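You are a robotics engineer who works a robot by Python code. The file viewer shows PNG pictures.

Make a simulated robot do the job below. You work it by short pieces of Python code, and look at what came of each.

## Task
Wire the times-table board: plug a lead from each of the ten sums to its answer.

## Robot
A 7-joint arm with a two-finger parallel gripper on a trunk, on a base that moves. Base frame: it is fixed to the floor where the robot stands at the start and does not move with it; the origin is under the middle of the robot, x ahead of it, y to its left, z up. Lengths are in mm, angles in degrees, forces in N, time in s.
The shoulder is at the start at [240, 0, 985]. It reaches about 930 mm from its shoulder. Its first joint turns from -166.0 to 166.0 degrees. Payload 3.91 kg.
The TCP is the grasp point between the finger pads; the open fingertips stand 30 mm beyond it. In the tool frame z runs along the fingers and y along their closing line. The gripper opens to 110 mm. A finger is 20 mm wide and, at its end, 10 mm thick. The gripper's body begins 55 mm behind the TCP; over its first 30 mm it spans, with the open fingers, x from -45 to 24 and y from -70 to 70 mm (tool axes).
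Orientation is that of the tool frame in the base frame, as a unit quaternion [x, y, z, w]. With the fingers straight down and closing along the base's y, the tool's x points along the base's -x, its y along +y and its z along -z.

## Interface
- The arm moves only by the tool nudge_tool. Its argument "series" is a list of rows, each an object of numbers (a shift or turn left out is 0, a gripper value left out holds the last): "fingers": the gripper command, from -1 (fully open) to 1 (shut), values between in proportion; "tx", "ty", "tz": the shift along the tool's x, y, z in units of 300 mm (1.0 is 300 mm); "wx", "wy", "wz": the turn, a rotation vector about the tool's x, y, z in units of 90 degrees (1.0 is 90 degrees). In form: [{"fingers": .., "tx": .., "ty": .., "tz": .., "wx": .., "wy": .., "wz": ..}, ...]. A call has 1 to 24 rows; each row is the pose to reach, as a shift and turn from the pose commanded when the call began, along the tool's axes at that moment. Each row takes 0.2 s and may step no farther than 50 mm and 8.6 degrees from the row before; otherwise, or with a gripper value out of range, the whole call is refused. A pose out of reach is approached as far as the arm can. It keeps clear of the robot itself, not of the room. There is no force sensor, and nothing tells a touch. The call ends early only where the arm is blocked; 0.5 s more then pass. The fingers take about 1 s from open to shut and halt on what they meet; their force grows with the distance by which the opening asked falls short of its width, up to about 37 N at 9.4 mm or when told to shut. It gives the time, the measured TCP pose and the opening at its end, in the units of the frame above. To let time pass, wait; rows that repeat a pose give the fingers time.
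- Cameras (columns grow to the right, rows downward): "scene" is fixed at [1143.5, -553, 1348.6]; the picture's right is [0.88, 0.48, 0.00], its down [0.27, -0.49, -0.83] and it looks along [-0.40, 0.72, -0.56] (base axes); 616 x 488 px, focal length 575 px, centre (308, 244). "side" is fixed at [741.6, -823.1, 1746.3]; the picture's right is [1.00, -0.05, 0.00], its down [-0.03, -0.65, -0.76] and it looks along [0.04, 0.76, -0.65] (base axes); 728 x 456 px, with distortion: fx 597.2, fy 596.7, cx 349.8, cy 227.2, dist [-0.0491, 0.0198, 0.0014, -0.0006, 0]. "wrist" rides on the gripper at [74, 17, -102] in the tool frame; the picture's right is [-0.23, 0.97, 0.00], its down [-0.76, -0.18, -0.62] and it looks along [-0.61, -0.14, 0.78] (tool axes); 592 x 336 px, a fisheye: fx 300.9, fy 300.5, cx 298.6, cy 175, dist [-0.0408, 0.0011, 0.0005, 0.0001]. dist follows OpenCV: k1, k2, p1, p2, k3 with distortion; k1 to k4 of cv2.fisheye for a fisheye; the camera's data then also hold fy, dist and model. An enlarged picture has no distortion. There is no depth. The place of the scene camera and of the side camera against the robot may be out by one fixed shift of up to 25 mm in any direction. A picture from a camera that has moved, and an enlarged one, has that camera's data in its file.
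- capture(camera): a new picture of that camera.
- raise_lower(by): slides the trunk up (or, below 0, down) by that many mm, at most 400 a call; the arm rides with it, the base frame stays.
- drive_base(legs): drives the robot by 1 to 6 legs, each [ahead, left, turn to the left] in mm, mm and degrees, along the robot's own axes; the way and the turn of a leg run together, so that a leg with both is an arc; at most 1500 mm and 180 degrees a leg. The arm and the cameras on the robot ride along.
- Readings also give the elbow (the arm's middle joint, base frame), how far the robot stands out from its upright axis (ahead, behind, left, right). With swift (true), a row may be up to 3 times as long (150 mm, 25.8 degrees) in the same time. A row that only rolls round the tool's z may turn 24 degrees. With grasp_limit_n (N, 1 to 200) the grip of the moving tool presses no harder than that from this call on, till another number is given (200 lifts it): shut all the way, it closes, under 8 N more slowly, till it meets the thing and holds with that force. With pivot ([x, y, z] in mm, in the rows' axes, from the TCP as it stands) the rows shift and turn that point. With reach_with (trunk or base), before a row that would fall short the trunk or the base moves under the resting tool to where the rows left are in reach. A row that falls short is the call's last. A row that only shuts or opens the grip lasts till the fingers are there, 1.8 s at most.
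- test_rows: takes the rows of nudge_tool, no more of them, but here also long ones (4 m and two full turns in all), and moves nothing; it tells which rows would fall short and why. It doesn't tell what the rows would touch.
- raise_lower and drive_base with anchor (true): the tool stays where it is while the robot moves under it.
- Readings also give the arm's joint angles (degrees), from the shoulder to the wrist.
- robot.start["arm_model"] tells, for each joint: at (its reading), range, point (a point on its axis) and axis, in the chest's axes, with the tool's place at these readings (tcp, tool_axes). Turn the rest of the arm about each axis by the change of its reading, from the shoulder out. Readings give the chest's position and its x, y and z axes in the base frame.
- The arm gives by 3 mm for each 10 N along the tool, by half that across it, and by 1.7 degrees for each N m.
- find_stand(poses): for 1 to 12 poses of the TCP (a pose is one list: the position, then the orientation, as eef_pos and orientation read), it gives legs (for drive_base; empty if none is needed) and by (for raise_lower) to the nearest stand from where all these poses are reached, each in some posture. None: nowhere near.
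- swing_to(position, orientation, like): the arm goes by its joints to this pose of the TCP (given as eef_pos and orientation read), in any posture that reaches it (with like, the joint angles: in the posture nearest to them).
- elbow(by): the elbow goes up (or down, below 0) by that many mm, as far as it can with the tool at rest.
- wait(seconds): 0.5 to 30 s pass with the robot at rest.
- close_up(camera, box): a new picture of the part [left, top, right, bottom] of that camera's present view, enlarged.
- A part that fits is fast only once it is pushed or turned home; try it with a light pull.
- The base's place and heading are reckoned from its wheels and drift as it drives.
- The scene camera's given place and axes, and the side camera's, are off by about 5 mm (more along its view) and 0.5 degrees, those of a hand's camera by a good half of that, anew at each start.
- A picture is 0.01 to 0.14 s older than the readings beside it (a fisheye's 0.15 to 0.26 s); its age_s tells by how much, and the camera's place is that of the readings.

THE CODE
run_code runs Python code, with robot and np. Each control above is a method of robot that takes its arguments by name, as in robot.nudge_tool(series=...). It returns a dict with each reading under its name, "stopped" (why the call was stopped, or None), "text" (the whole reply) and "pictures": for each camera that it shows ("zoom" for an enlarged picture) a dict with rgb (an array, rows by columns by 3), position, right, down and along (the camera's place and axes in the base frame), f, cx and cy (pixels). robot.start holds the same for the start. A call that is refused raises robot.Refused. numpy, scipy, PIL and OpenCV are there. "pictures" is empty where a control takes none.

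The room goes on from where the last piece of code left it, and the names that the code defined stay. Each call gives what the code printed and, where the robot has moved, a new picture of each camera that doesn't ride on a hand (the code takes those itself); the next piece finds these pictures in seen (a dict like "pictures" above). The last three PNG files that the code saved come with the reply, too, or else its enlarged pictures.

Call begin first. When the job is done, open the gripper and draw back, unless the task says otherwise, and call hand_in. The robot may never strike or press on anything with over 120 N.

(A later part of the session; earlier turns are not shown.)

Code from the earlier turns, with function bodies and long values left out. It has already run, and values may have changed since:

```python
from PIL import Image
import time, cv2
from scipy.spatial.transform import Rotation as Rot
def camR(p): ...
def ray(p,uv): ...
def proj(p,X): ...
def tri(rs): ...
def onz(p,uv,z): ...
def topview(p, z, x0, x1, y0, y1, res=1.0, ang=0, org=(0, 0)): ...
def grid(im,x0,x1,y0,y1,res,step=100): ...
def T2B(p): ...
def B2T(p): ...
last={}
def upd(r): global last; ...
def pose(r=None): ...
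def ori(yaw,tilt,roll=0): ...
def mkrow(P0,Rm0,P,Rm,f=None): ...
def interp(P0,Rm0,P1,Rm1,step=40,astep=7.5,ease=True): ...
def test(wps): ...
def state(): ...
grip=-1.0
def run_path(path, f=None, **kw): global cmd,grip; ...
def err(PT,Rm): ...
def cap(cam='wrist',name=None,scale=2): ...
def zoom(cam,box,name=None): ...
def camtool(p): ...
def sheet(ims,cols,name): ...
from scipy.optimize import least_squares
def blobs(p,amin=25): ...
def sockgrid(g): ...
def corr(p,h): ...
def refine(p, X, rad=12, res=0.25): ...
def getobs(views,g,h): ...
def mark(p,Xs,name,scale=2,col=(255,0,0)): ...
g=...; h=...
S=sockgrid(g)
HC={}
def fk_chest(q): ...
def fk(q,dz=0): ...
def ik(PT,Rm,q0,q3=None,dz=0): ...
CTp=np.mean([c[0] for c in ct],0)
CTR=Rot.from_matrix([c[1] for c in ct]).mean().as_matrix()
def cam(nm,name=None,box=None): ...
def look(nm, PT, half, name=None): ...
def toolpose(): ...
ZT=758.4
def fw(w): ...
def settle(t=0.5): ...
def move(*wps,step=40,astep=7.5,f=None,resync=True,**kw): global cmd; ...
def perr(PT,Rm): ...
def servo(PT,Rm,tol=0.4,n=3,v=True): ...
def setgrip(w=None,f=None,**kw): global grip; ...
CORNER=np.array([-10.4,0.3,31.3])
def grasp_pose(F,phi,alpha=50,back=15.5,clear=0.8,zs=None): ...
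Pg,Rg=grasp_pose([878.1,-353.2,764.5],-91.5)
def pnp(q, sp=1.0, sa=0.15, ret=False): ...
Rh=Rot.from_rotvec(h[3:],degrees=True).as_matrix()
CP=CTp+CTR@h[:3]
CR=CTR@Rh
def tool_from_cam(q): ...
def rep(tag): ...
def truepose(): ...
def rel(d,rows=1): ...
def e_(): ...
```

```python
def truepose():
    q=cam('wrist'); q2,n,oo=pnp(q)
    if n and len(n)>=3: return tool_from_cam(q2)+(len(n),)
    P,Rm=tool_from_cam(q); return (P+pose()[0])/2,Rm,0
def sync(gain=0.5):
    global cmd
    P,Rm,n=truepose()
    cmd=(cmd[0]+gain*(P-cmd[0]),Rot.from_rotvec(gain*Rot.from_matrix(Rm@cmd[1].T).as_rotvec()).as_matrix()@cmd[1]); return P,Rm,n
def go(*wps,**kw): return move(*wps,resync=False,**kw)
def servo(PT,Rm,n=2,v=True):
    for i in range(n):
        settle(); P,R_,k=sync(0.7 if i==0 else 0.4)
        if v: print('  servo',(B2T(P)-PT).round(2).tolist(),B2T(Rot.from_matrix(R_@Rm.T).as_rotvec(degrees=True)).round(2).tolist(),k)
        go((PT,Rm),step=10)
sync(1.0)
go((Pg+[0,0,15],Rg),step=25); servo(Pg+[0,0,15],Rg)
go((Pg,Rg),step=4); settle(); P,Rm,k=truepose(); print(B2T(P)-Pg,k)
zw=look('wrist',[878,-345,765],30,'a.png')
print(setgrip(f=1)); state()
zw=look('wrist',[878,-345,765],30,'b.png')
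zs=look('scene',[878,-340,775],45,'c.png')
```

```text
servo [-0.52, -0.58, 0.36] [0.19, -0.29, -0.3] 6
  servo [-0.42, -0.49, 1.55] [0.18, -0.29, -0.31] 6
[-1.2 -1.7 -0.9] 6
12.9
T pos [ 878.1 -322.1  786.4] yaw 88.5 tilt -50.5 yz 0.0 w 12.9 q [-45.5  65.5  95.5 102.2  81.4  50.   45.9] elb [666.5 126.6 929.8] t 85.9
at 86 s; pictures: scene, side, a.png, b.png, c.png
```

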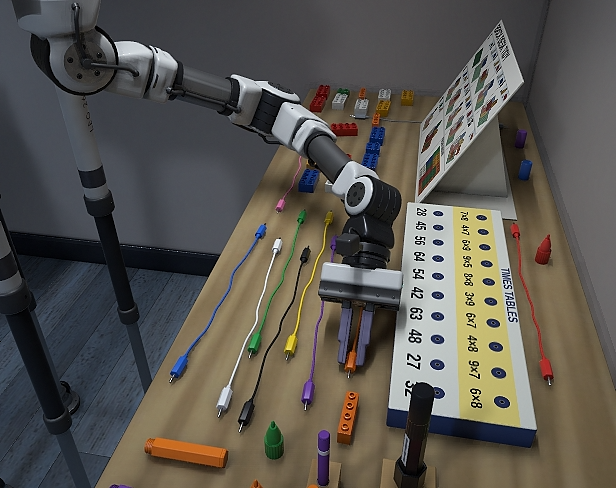

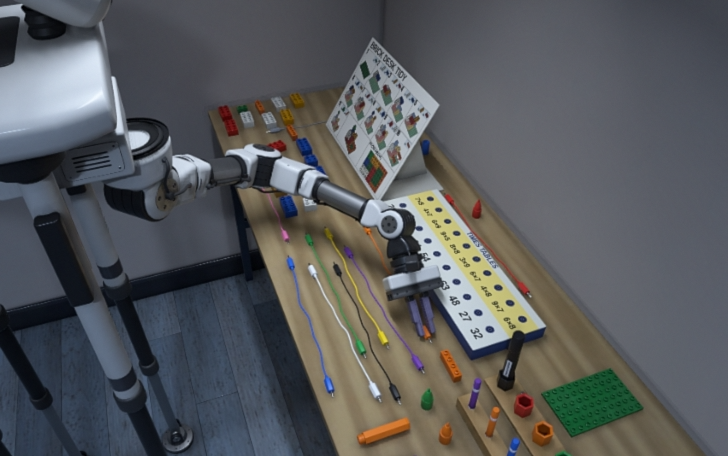

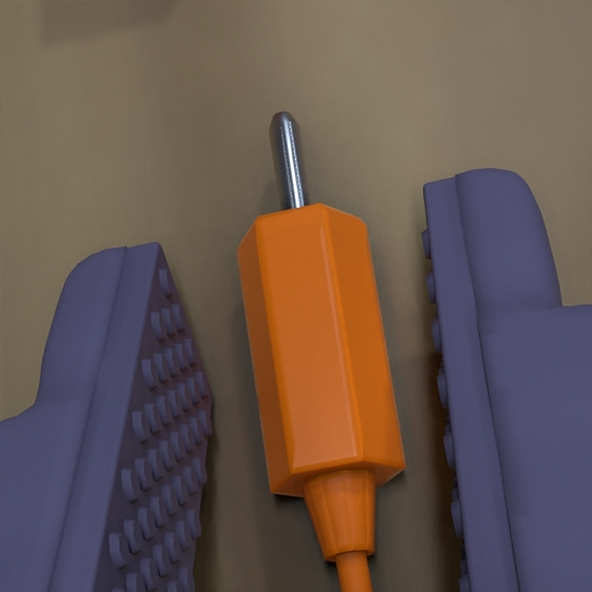

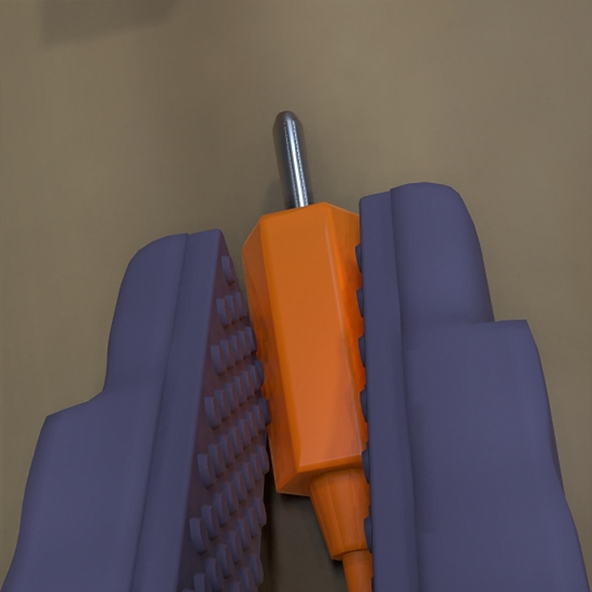

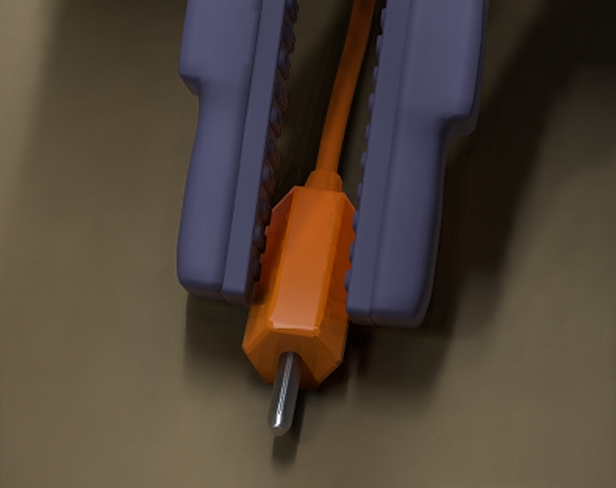

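```python
P,Rm,k=truepose()
tipT=Rm.T@(T2B([877.6,-367.1,764.4])-P); axT=Rm.T@T2B([np.cos(np.radians(-91.5)),np.sin(np.radians(-91.5)),0])
print(tipT,axT.round(3).tolist())
def at(tip,Rm): return np.array(tip,float)-B2T(Rm@tipT),Rm
go(at([878,-360,800],Rg),step=15)
go(at([878,-280,850],ori(88,-30)),at([880,-180,860],ori(80,10)),at([900,-100,850],ori(45,40)),step=25,astep=5); settle(1); state()
cam('wrist','a.png'); look('scene',[880,-100,860],170,'b.png'); look('side',[880,-100,860],200,'c.png');
```

```text
[11.7 -0.6 48.6] [0.637, 0.004, 0.77]
T pos [ 884.4 -115.8  892.8] yaw 45.0 tilt 39.9 yz -0.1 w 12.9 q [-39.3 110.8 107.7 123.5 113.3  89.4  48.2] elb [ 697.5  104.7 1200.7] t 93.1
at 93 s; pictures: scene, side, a.png, b.png, c.png
```

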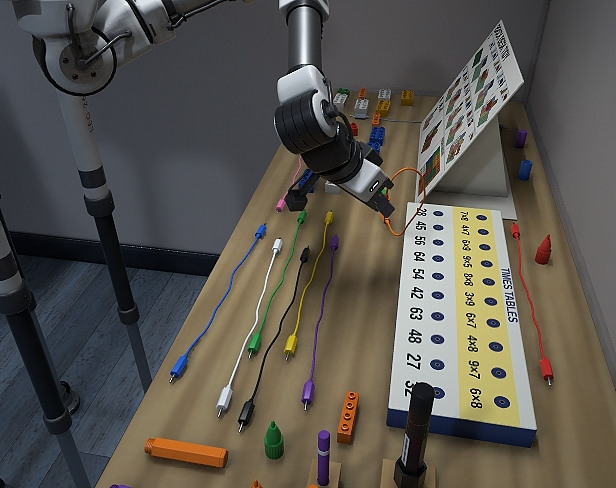

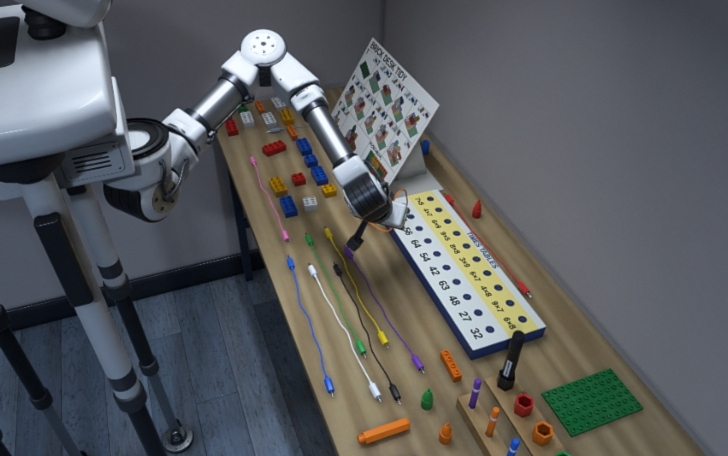

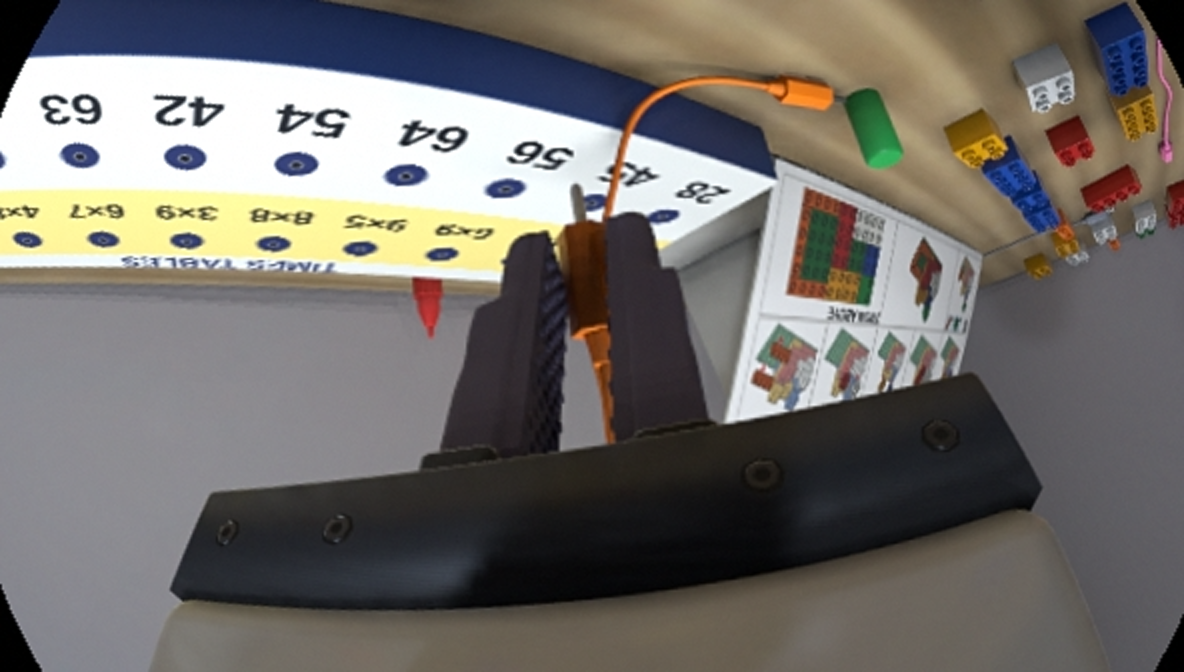

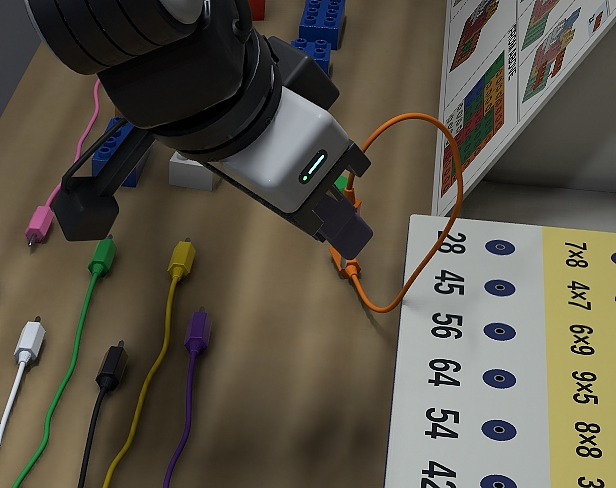

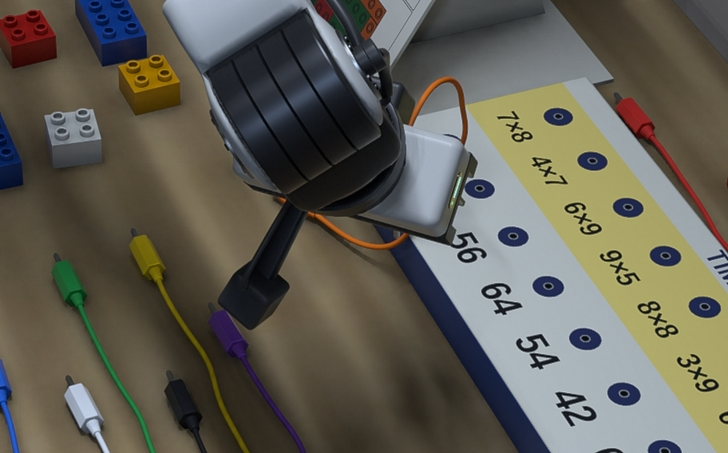

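```python
ST=np.array([B2T(x) for x in S]); print(ST[[0,2,9,10,19]])
NB=T2B([-g[6],-g[7],1]); NB/=np.linalg.norm(NB)     # board normal
def vert(yaw):
    # tool orientation with the held plug's axis along the board normal
    Rm=ori(yaw,40); a=Rm@axT/np.linalg.norm(axT); v=np.cross(a,-NB)
    return Rot.from_rotvec(v/max(np.linalg.norm(v),1e-9)*np.arcsin(np.linalg.norm(v))).as_matrix()@Rm
Ri=vert(0)
go(at([950,-80,835],vert(15)),at(ST[2]+[0,0,12],Ri),step=20,astep=5)
servo(*at(ST[2]+[0,0,12],Ri)); settle(); state()
zw=look('wrist',ST[2]+[0,0,22],32,'a.png'); zs=look('scene',ST[2]+[0,0,22],45,'b.png'); zd=look('side',ST[2]+[0,0,22],70,'c.png')
```

```text
[[ 991.4   24.7  796. ]
 [ 990.6  -69.4  795.7]
 [ 988.2 -398.7  794.5]
 [1067.5   24.2  795.8]
 [1064.3 -399.3  794.3]]
  servo [-0.72, -0.43, -2.13] [-0.11, 0.14, 0.25] 12
  servo [0.25, -0.08, -1.12] [-0.12, 0.12, -0.26] 12
T pos [969.5 -69.4 851.9] yaw -0.3 tilt 39.5 yz -0.2 w 12.9 q [-55.2 106.4 112.4 117.1 129.6  48.8  96.2] elb [ 637.1  185.1 1170.9] t 98.1
at 98 s; pictures: scene, side, a.png, b.png, c.png
```

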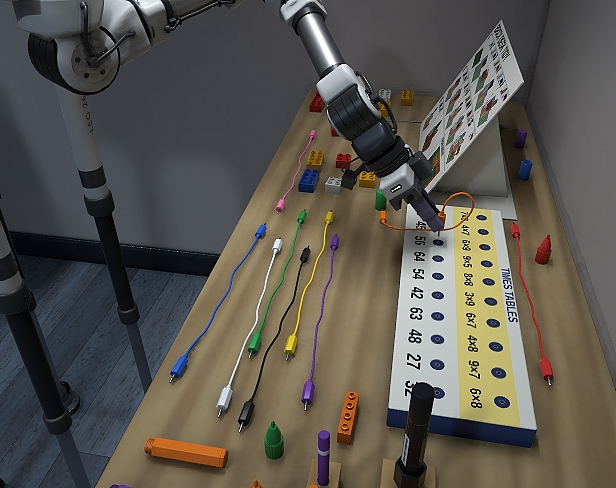

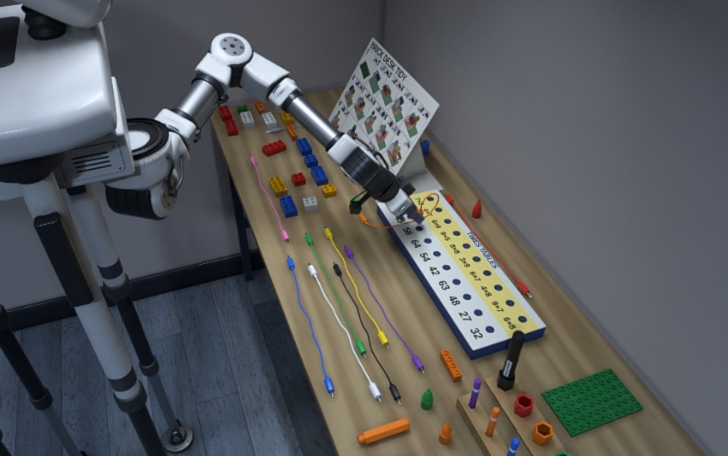

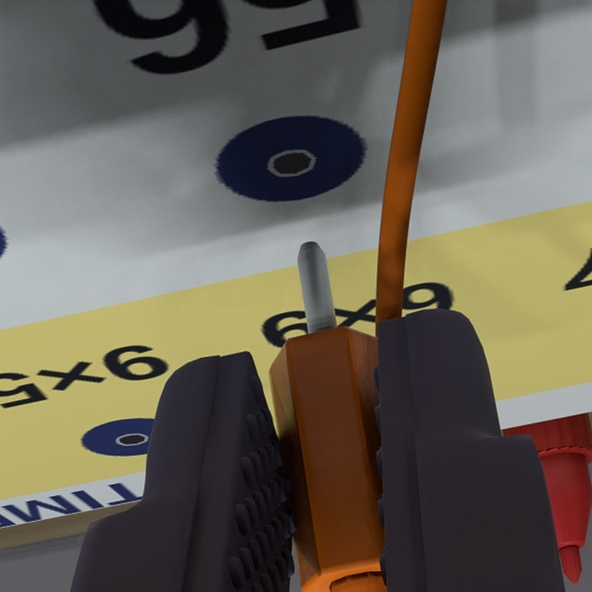

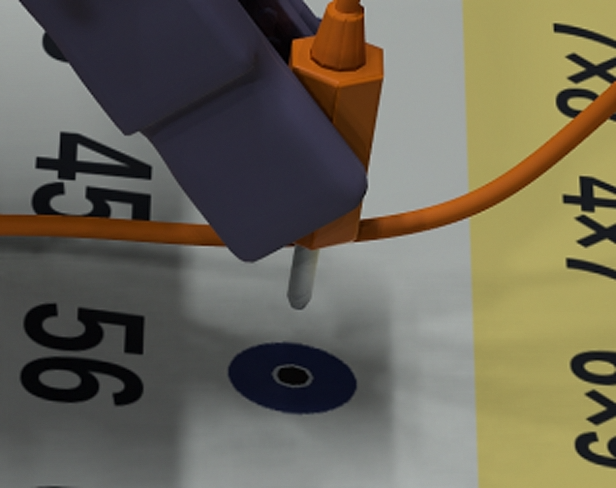

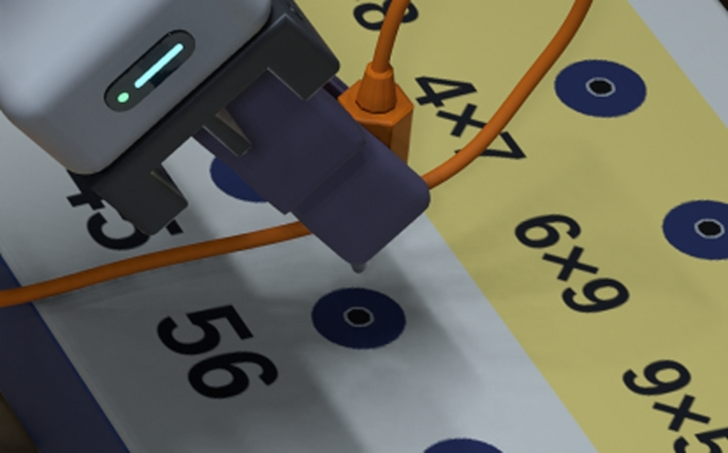

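```python
def look(nm,PT,half,name=None):
    raw=cap(nm); p=corr(raw,h if nm=='wrist' else HC[nm])
    if nm=='wrist':
        p2,n,oo=pnp(p)
        if n and len(n)>=3: p=p2
    X=T2B(PT); uv=proj(p,X)[0]
    r=p['f']*half/np.linalg.norm(X-p['position']); H,W=p['rgb'].shape[:2]
    asp=1 if nm=='wrist' else H/W
    b=[max(0,uv[0]-r),max(0,uv[1]-r*asp),min(W,uv[0]+r),min(H,uv[1]+r*asp)]
    z=zoom(nm,b,name)
    Rd=camR(p)@camR(corr(raw,np.zeros(6))).T; q=dict(z); q['position']=p['position']
    q['right'],q['down'],q['along']=(Rd@camR(corr(z,np.zeros(6)))).T
    return q
def plug_lines(tip,ax,side,roll=0):
    ax=ax/np.linalg.norm(ax); e1=side-ax*(side@ax); e1/=np.linalg.norm(e1); e2=np.cross(ax,e1)
    ring=lambda d,r,n=6:[tip-ax*d+r*(np.cos(a)*e1+np.sin(a)*e2) for a in np.radians(roll+np.arange(n+1)*360/n)]
    A,B=ring(14,7),ring(42,7)
    return [A,B,ring(50,2.8,12),ring(2.5,1.75,12),ring(14,1.75,12),[tip,tip-ax*50]]+[[a,b] for a,b in zip(A[:6],B[:6])]
def overlay(p,lines,pts=(),name=None,col=(0,255,255)):
    im=p['rgb'].copy()
    for L in lines:
        uv=proj(p,np.array(L)); cv2.polylines(im,[np.round(uv*16).astype(np.int32)],False,col,1,cv2.LINE_AA,4)
    for X in pts:
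        uv=proj(p,X)[0]; cv2.drawMarker(im,(int(round(uv[0])),int(round(uv[1]))),(255,0,0),cv2.MARKER_CROSS,9,1)
    if name: Image.fromarray(im).save(name)
    return im
P,Rm,k=truepose()
zw=look('wrist',ST[2]+[0,0,28],32); zs=look('scene',ST[2]+[0,0,28],45)
L=plug_lines(P+Rm@tipT,Rm@axT,Rm[:,1])
overlay(zw,L,[S[2]],'a.png'); overlay(zs,L,[S[2]],'b.png')
print(B2T(P+Rm@tipT)-ST[2])
```

```text
[ 0.1 -0.2 11.8]
at 98 s; pictures: a.png, b.png
```

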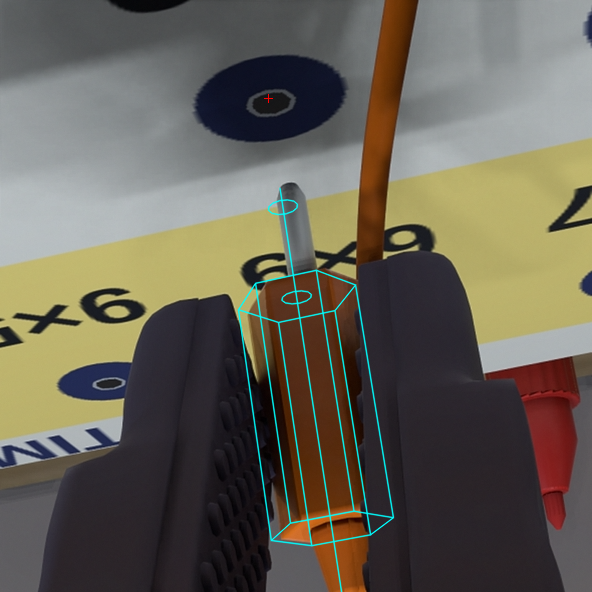

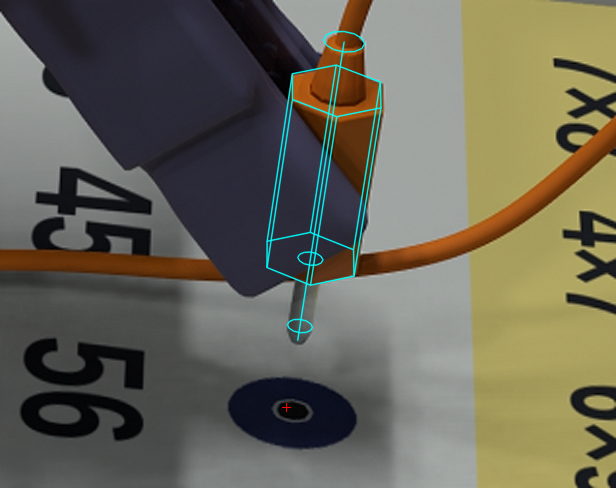

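```python
_look=look
def look(nm,PT,half,name=None):
    q=_look(nm,PT,half,name)
    f0={'wrist':300.9,'scene':575.1,'side':597.2}[nm]; k=q['f']/f0
    q['cx']+=0.5*k-0.5; q['cy']+=0.5*k-0.5
    return q
def tie(q,j,v=True):
    rr=refine(q,S[j],res=0.1)
    if rr is None: print('  no tie'); return q
    d=rr[0]-proj(q,S[j])[0]; q=dict(q); q['cx']+=d[0]; q['cy']+=d[1]
    if v: print('  tie',d.round(1).tolist(),round(rr[1],2))
    return q
zw=tie(look('wrist',ST[2]+[0,0,28],32),2); zs=tie(look('scene',ST[2]+[0,0,28],45),2)
X,e=tri([ray(zw,(289,184)),ray(zs,(298,341))]); print(B2T(X)-ST[2],e,Rm.T@(X-P),tipT)
```

```text
no tie
  no tie
[-0.5  0.9 11.7] [0.03, 0.03] [12.2  0.6 48.3] [11.7 -0.6 48.6]
at 98 s; pictures: 274_zoom.png, 276_zoom.png
```

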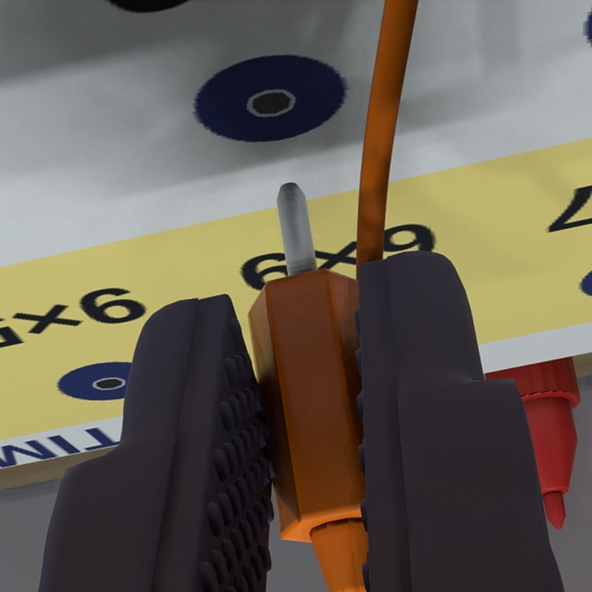

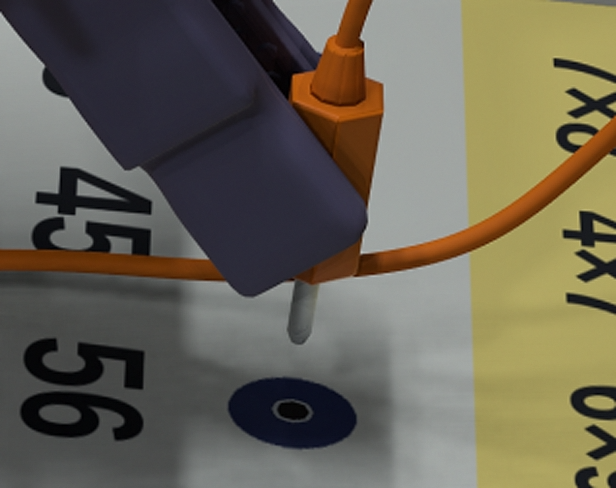

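```python
def refine(p,X,rad=None,res=None,R=9.15,search=2.6):
    ang=np.radians(np.arange(0,360,7.5)); E=np.stack([np.cos(ang),np.sin(ang),0*ang],1)
    im=p['rgb'].astype(np.float32); X=np.array(X,float)
    for it in range(3):
        sr=search if it==0 else 1.6
        rs=np.arange(R-sr-1.2,R+sr+1.21,0.1)
        W=X+E[:,None,:]*rs[None,:,None]
        uv=proj(p,W.reshape(-1,3)).reshape(len(ang),len(rs),2).astype(np.float32)
        v=cv2.remap(im,uv[...,0],uv[...,1],cv2.INTER_LINEAR,borderValue=(-1e4,-1e4,-1e4))
        pts=[]
        for k in range(len(ang)):
            if v[k].min()<0: continue
            a,b=v[k,:6].mean(0),v[k,-6:].mean(0)
            if not(a[2]>a[0]*1.15 and a[0]<0.7*b[0] and b[1]>0.85*b[0] and b[1]<1.2*b[0] and b[2]<1.3*b[0]): continue
            y=(v[k,:,1]-a[1])/(b[1]-a[1]); i=np.nonzero((y[:-1]<0.5)&(y[1:]>=0.5))[0]
            if len(i)!=1: continue
            i=i[0]; pts.append(E[k,:2]*(rs[i]+0.1*(0.5-y[i])/(y[i+1]-y[i])))
        if len(pts)<20: return None
        pts=np.array(pts)
        o=least_squares(lambda c:np.r_[np.linalg.norm(pts-c[:2],axis=1)-c[2],(c[2]-R)*1.0],[0,0,R],loss='cauchy',f_scale=0.15)
        X=X+[o.x[0],o.x[1],0]
    if np.median(abs(o.fun))>0.25: return None
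    return proj(p,X)[0],o.x[2]
zw=tie(zw,2); zs=tie(zs,2)
X,e=tri([ray(zw,(289,184)),ray(zs,(298,341))]); print(B2T(X)-ST[2],e,Rm.T@(X-P),tipT)
t0=time.time(); P2,R2,k=truepose(); print(B2T(P2-P).round(2).tolist(),k,time.time()-t0)
Image.fromarray(overlay(zs,plug_lines(X,Rm@axT,Rm[:,1]),[S[2]])).save('a.png')
```

```text
tie [0.6, 0.9] 9.12
  tie [0.6, 0.1] 9.15
[-0.6  0.8 11.7] [0.07, 0.07] [12.3  0.5 48.2] [11.7 -0.6 48.6]
[0.03, 0.02, 0.0] 14 1.7366909980773926
at 98 s; pictures: a.png
```

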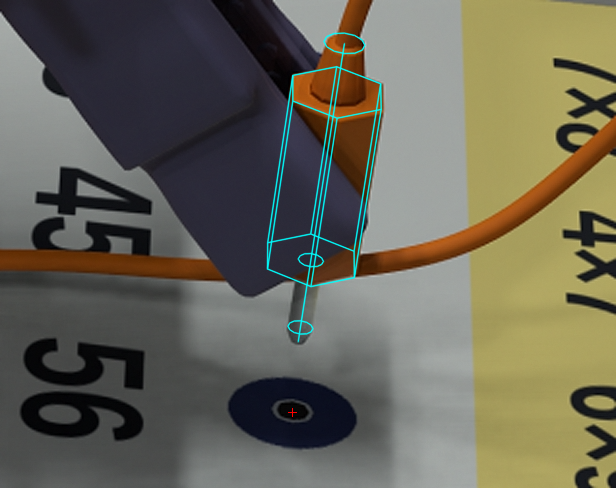

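```python
tipT=Rm.T@(X-P)
def tipnow():
    P,Rm,k=truepose(); return B2T(P+Rm@tipT),k
def tipcmd(): return B2T(cmd[0]+cmd[1]@tipT)
def align(j,Ri,hgt=2.0,tol=0.55,n=7):
    global cmd
    tgt=ST[j]+[0,0,hgt]
    for i in range(n):
        go(at(tgt,Ri),step=5); settle(0.5)
        t,k=tipnow(); e=t-tgt; print('  align',e.round(2).tolist(),k)
        if np.hypot(e[0],e[1])<tol and abs(e[2])<1.3: return True
        cmd=(cmd[0]+T2B(e)*0.6,cmd[1])
    return False
def push(j,Ri,d,step=2):
    go(at(ST[j]+[0,0,-d],Ri),step=step); settle(0.5)
    t,k=tipnow(); e=t-ST[j]; print('  push',d,'tip',e.round(2).tolist(),'lag %.1f'%(e[2]+d),k,'w',last['width']); return e
if align(2,Ri):
    for d in (3,7,11,13.5):
        e=push(2,Ri,d)
        if e[2]+d>2.2: break
zw=look('wrist',ST[2]+[0,0,15],28,'a.png'); zs=look('scene',ST[2]+[0,0,15],40,'b.png')
```

```text
align [-0.73, 1.0, -0.0] 12
  align [0.58, -0.12, 0.02] 13
  align [0.57, -0.07, 0.04] 12
  align [0.58, -0.08, 0.04] 13
  align [-0.48, -0.24, 0.03] 14
  push 3 tip [0.05, 0.06, -3.14] lag -0.1 12 w 12.9
  push 7 tip [-0.01, 0.06, -6.75] lag 0.2 12 w 12.9
  push 11 tip [0.04, 0.08, -8.16] lag 2.8 12 w 12.9
at 107 s; pictures: scene, side, a.png, b.png
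```

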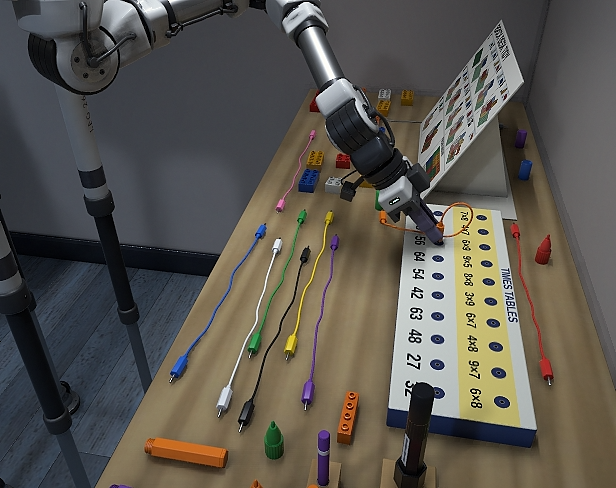

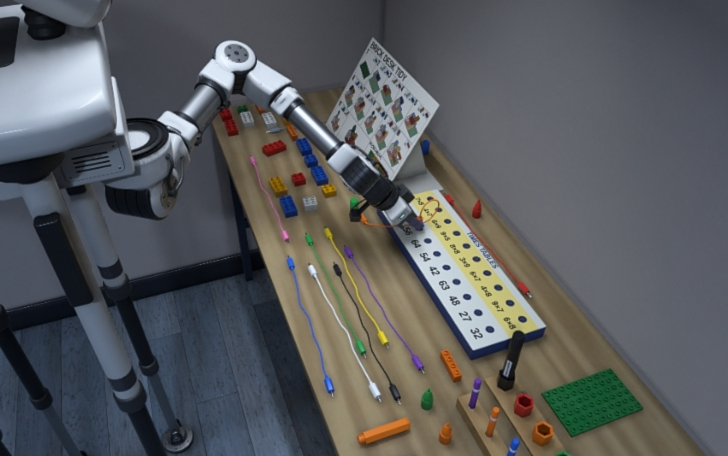

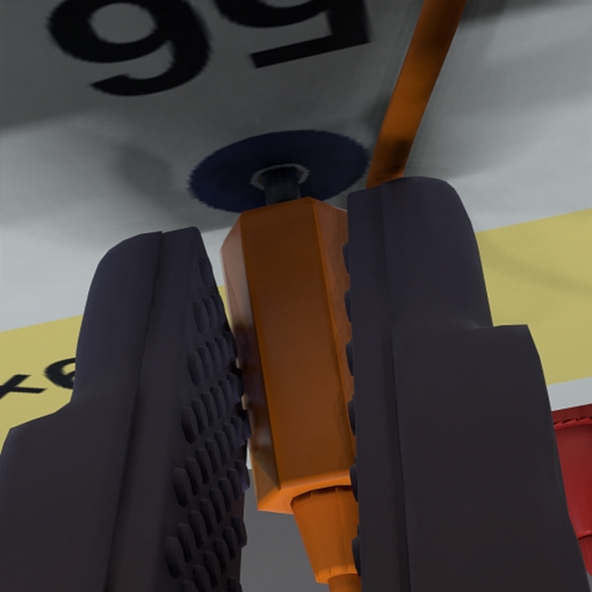

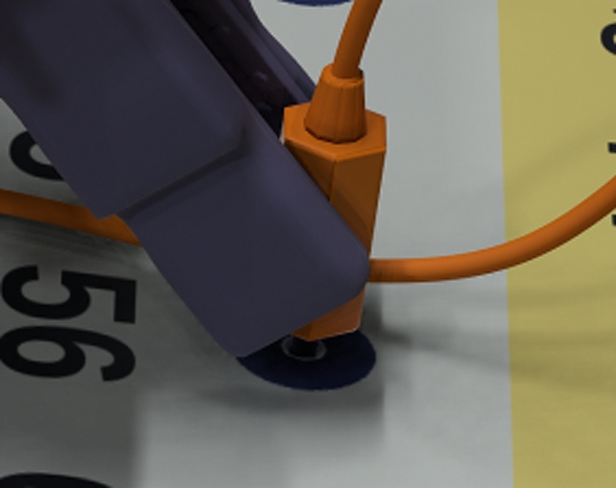

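```python
for d in (12.5,14,15.5,17):
    e=push(2,Ri,d)
    if e[2]+d>5.5 or e[2]<-13.6: break
zw=look('wrist',ST[2]+[0,0,15],28,'a.png'); zs=look('scene',ST[2]+[0,0,15],40,'b.png')
```

```text
push 12.5 tip [0.11, 0.1, -9.11] lag 3.4 12 w 12.9
  push 14 tip [0.13, 0.11, -9.95] lag 4.0 12 w 12.9
  push 15.5 tip [0.12, 0.09, -12.23] lag 3.3 10 w 12.9
  push 17 tip [0.1, 0.04, -13.05] lag 4.0 10 w 12.9
at 111 s; pictures: scene, side, a.png, b.png
```

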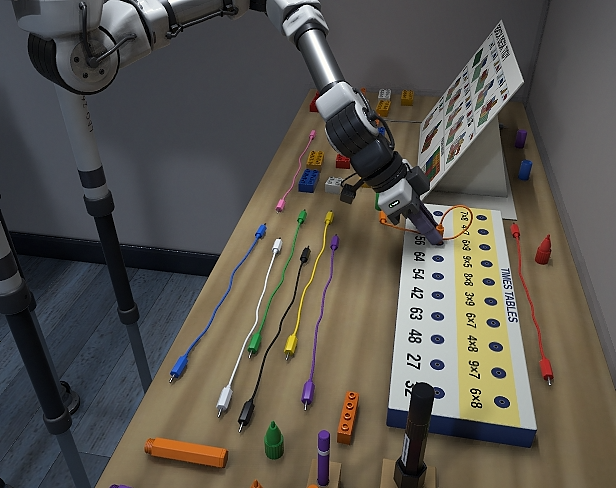

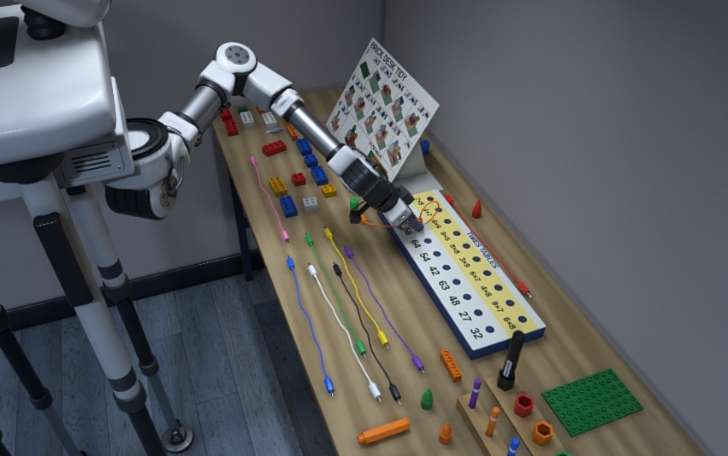

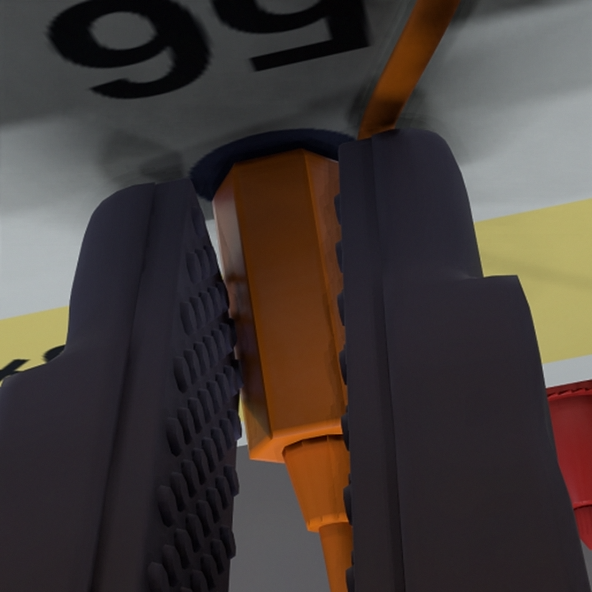

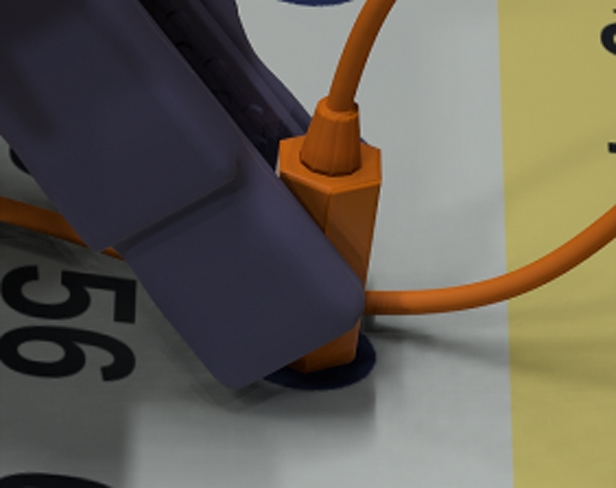

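```python
for d in (18.5,20,21.5):
    e=push(2,Ri,d)
zs=look('scene',ST[2]+[0,0,15],40,'a.png')
for d in (16,14,12.5):
    e=push(2,Ri,d)
push(2,Ri,14)
zw=look('wrist',ST[2]+[0,0,15],28,'b.png')
```

```text
push 18.5 tip [0.08, 0.06, -13.2] lag 5.3 10 w 12.9
  push 20 tip [0.19, 0.07, -13.73] lag 6.3 10 w 12.9
  push 21.5 tip [0.13, 0.03, -13.87] lag 7.6 10 w 12.9
  push 16 tip [0.13, 0.04, -13.91] lag 2.1 10 w 12.9
  push 14 tip [0.06, 0.05, -13.89] lag 0.1 10 w 12.9
  push 12.5 tip [0.03, 0.03, -13.88] lag -1.4 8 w 12.9
  push 14 tip [0.09, 0.06, -13.89] lag 0.1 10 w 12.9
at 117 s; pictures: scene, side, a.png, b.png
```

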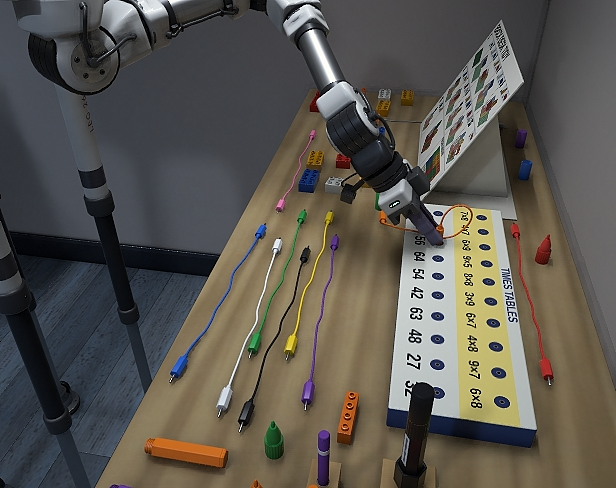

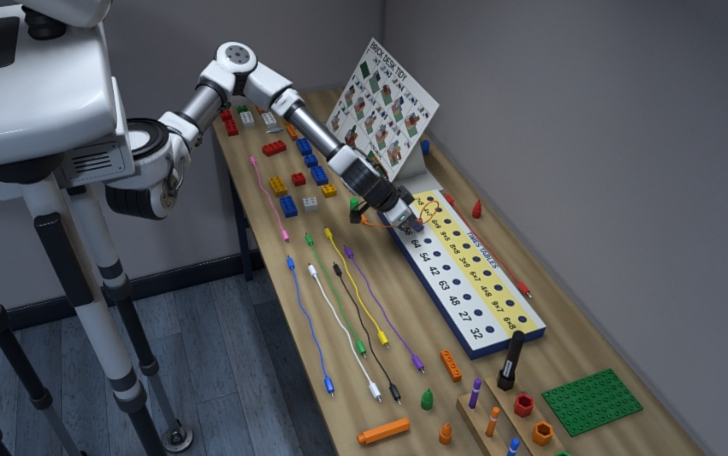

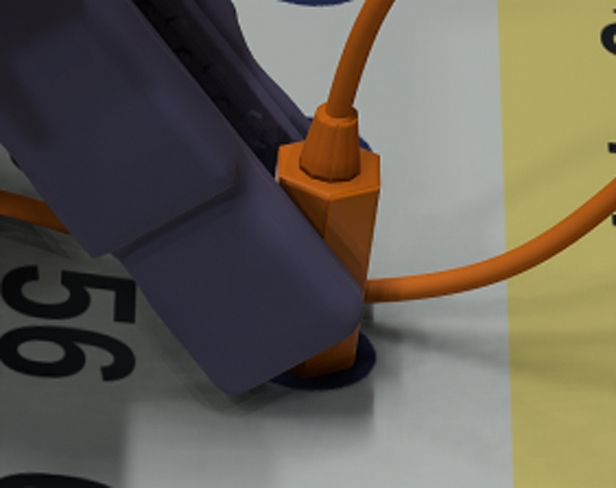

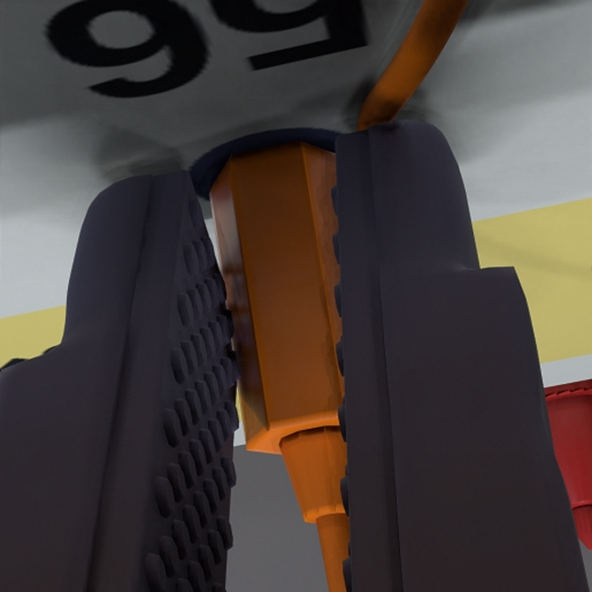

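```python
def back(d,step=10):
    P,Rm=cmd; return run_path(interp(P,Rm,P-Rm[:,2]*d,Rm,step))
go(at(ST[2]+[0,0,-13.5],Ri)); setgrip(24); back(50); 
go(([890,-60,920],ori(0,10)),([880,-40,930],ori(0,0)),step=25); settle(); state()
cam('wrist','a.png'); zs=look('scene',[960,-20,810],150,'b.png'); zd=look('scene',ST[2]+[0,0,18],40,'c.png')
```

```text
T pos [879.2 -39.7 928. ] yaw -0.3 tilt -0.2 yz -0.3 w 23.8 q [-60.  108.3  95.8 109.2  74.1  78.6 133.3] elb [ 614.3  195.8 1192.3] t 123.6
at 124 s; pictures: scene, side, a.png, b.png, c.png
```

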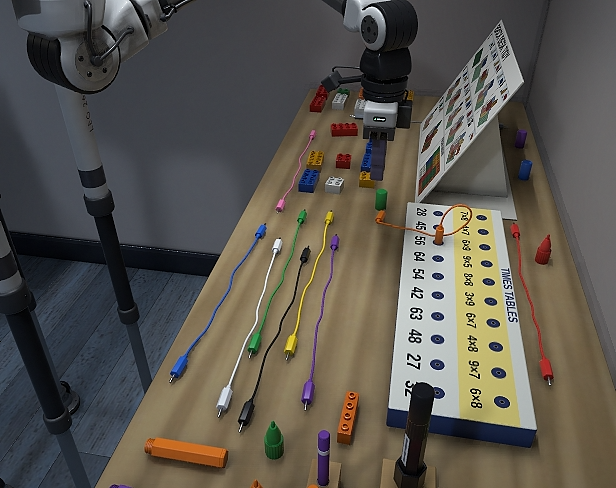

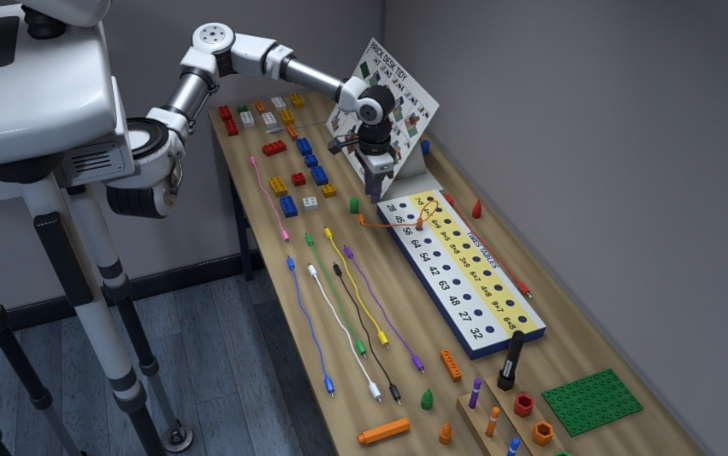

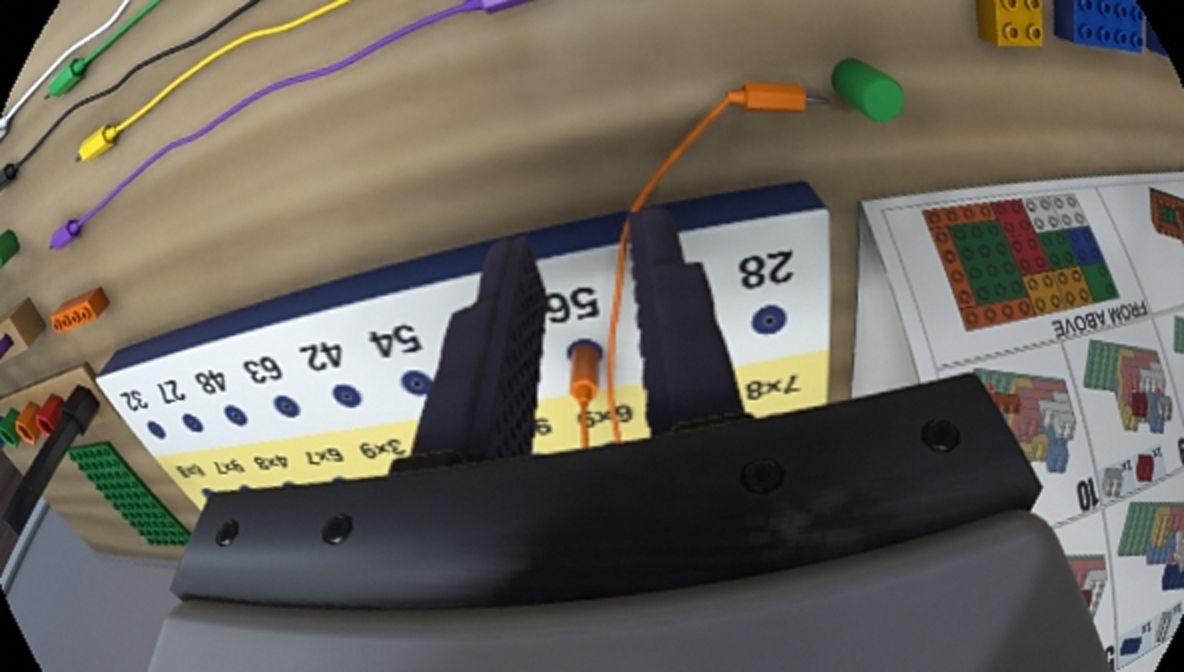

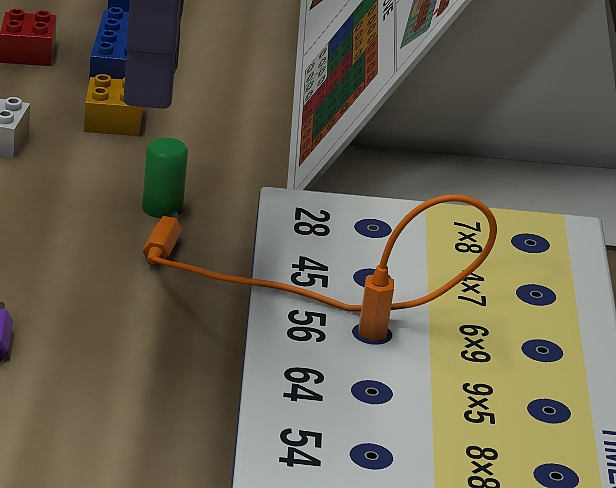

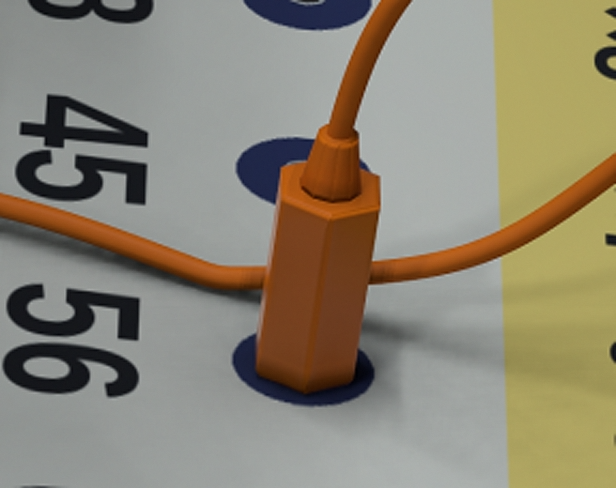

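```python
zA=look('wrist',[882,30,765],45,'a.png'); zB=look('scene',[882,30,765],50,'b.png')
def swing(PT,Rm,like):
    global cmd
    r=upd(robot.swing_to(position=T2B(PT).tolist(),orientation=Rot.from_matrix(Rm).as_quat().tolist(),like=[float(a) for a in like]))
    cmd=(T2B(PT),Rm); settle(); state(); print(perr(PT,Rm))
go(([820,-120,980],ori(0,10)))
q,e,el=ik([820,-120,980],ori(0,10),np.array([-45,110,100,115,-100,-80,-50]),105); print(q,e,el)
try: swing([820,-120,980],ori(0,10),q)
except robot.Refused as ex: print('refused',ex)
```

```text
[ -61.5  124.    90.   126.2 -109.1  -66.   -63.5] 0.00033458428589354887 [ 584.5  163.4 1284.9]
T pos [ 819.9 -119.   980.9] yaw -0.0 tilt 10.2 yz -0.1 w 23.8 q [ -61.2  113.6   85.1  126.3 -102.6  -75.6  -66.4] elb [ 599.9  188.6 1230.8] t 130.9
(array([ 0.4,  1.6, -0.7]), array([-0.2, -0.2,  0.1]))
at 131 s; pictures: scene, side, a.png, b.png
```

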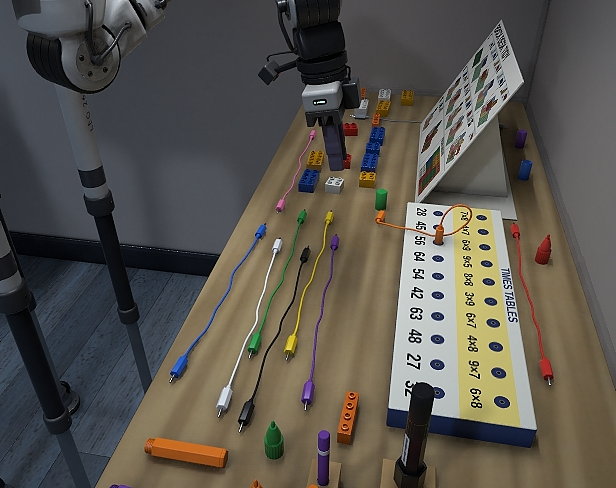

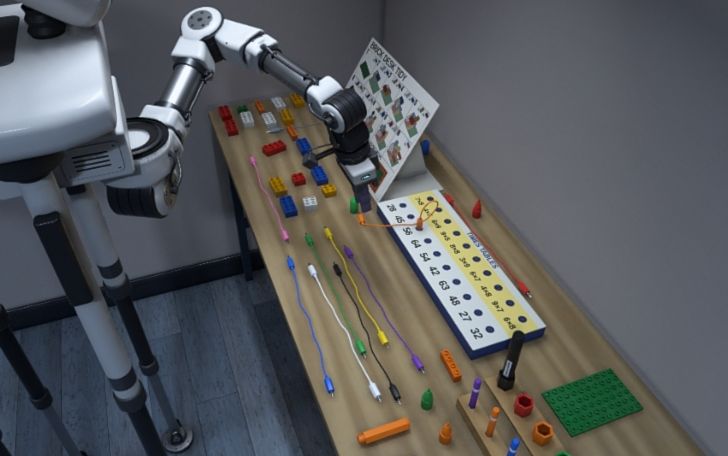

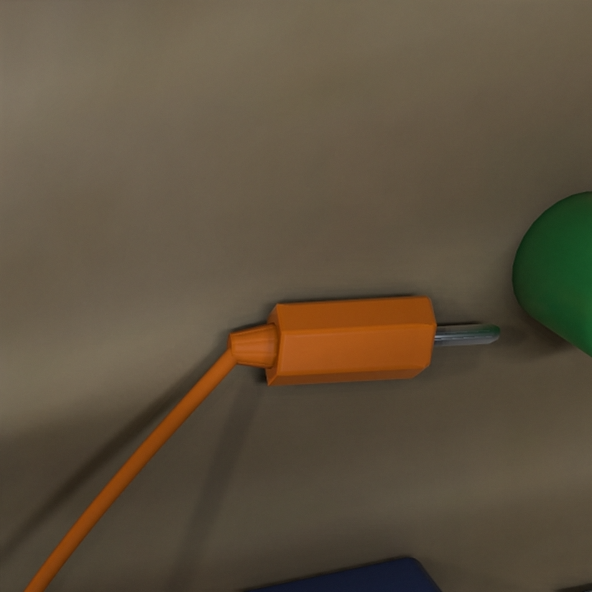

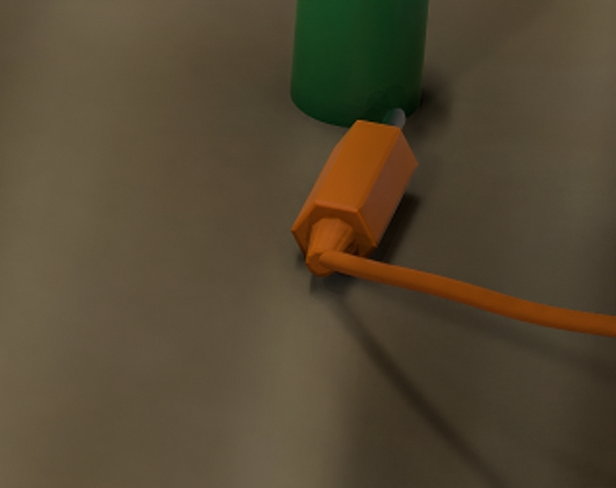

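```python
def plug_from(p,tip_uv,rel_uv,z=None):
    z=ZT+6.1 if z is None else z
    a=B2T(onz(p,tip_uv,z)); b=B2T(onz(p,rel_uv,z)); d=a-b; L=np.linalg.norm(d); d/=L
    F=(a+b)/2+d*11.0
    phi=np.degrees(np.arctan2(d[1],d[0])); print('  plug F',F,'phi %.1f len %.1f'%(phi,L)); return F,phi
F,phi=plug_from(zA,(501,333),(230,348))
Pg,Rg=grasp_pose(F,phi,back=17)
wps=[([850,-60,920],ori(-50,-20)),(Pg+[0,-5,70],Rg),(Pg+[0,0,25],Rg)]
print(test([(T2B(a),b) for a,b in wps+[(Pg,Rg)]])['text'])
```

```text
plug F [890.2  59.1 764.5] phi 79.6 len 50.3
every row is in reach
at 131 s; pictures: scene, side
```

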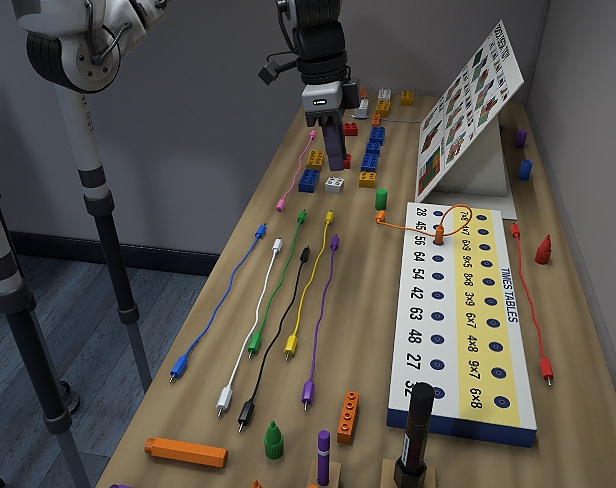

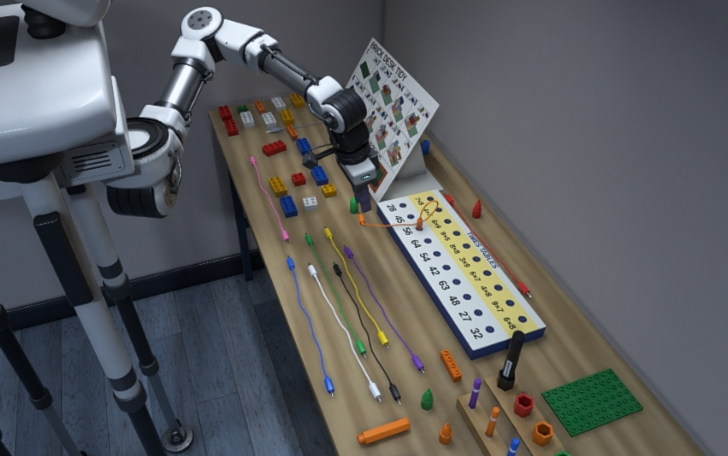

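```python
go(*wps,step=30,astep=6,f=fw(26)); servo(Pg+[0,0,25],Rg); settle(); state()
def table_plug_lines(F,phi,zs=None):
    d=T2B([np.cos(np.radians(phi)),np.sin(np.radians(phi)),0]); return plug_lines(T2B(F)+14*d,d,np.cross([0,0,1],d))
zA=look('wrist',F,35); overlay(zA,table_plug_lines(F,phi),name='a.png'); cam('wrist','b.png');
```

```text
servo [-0.85, 0.99, 0.04] [0.23, 0.15, 0.23] 3
  servo [0.29, 0.15, -0.04] [0.24, 0.13, 0.23] 3
T pos [884.   24.5 812.1] yaw -100.8 tilt -49.7 yz 0.1 w 25.8 q [-39.7 105.2 123.8 110.6 -67.4 -96.5  28.1] elb [ 700.7  116.5 1159.4] t 138.2
at 138 s; pictures: scene, side, a.png, b.png
```

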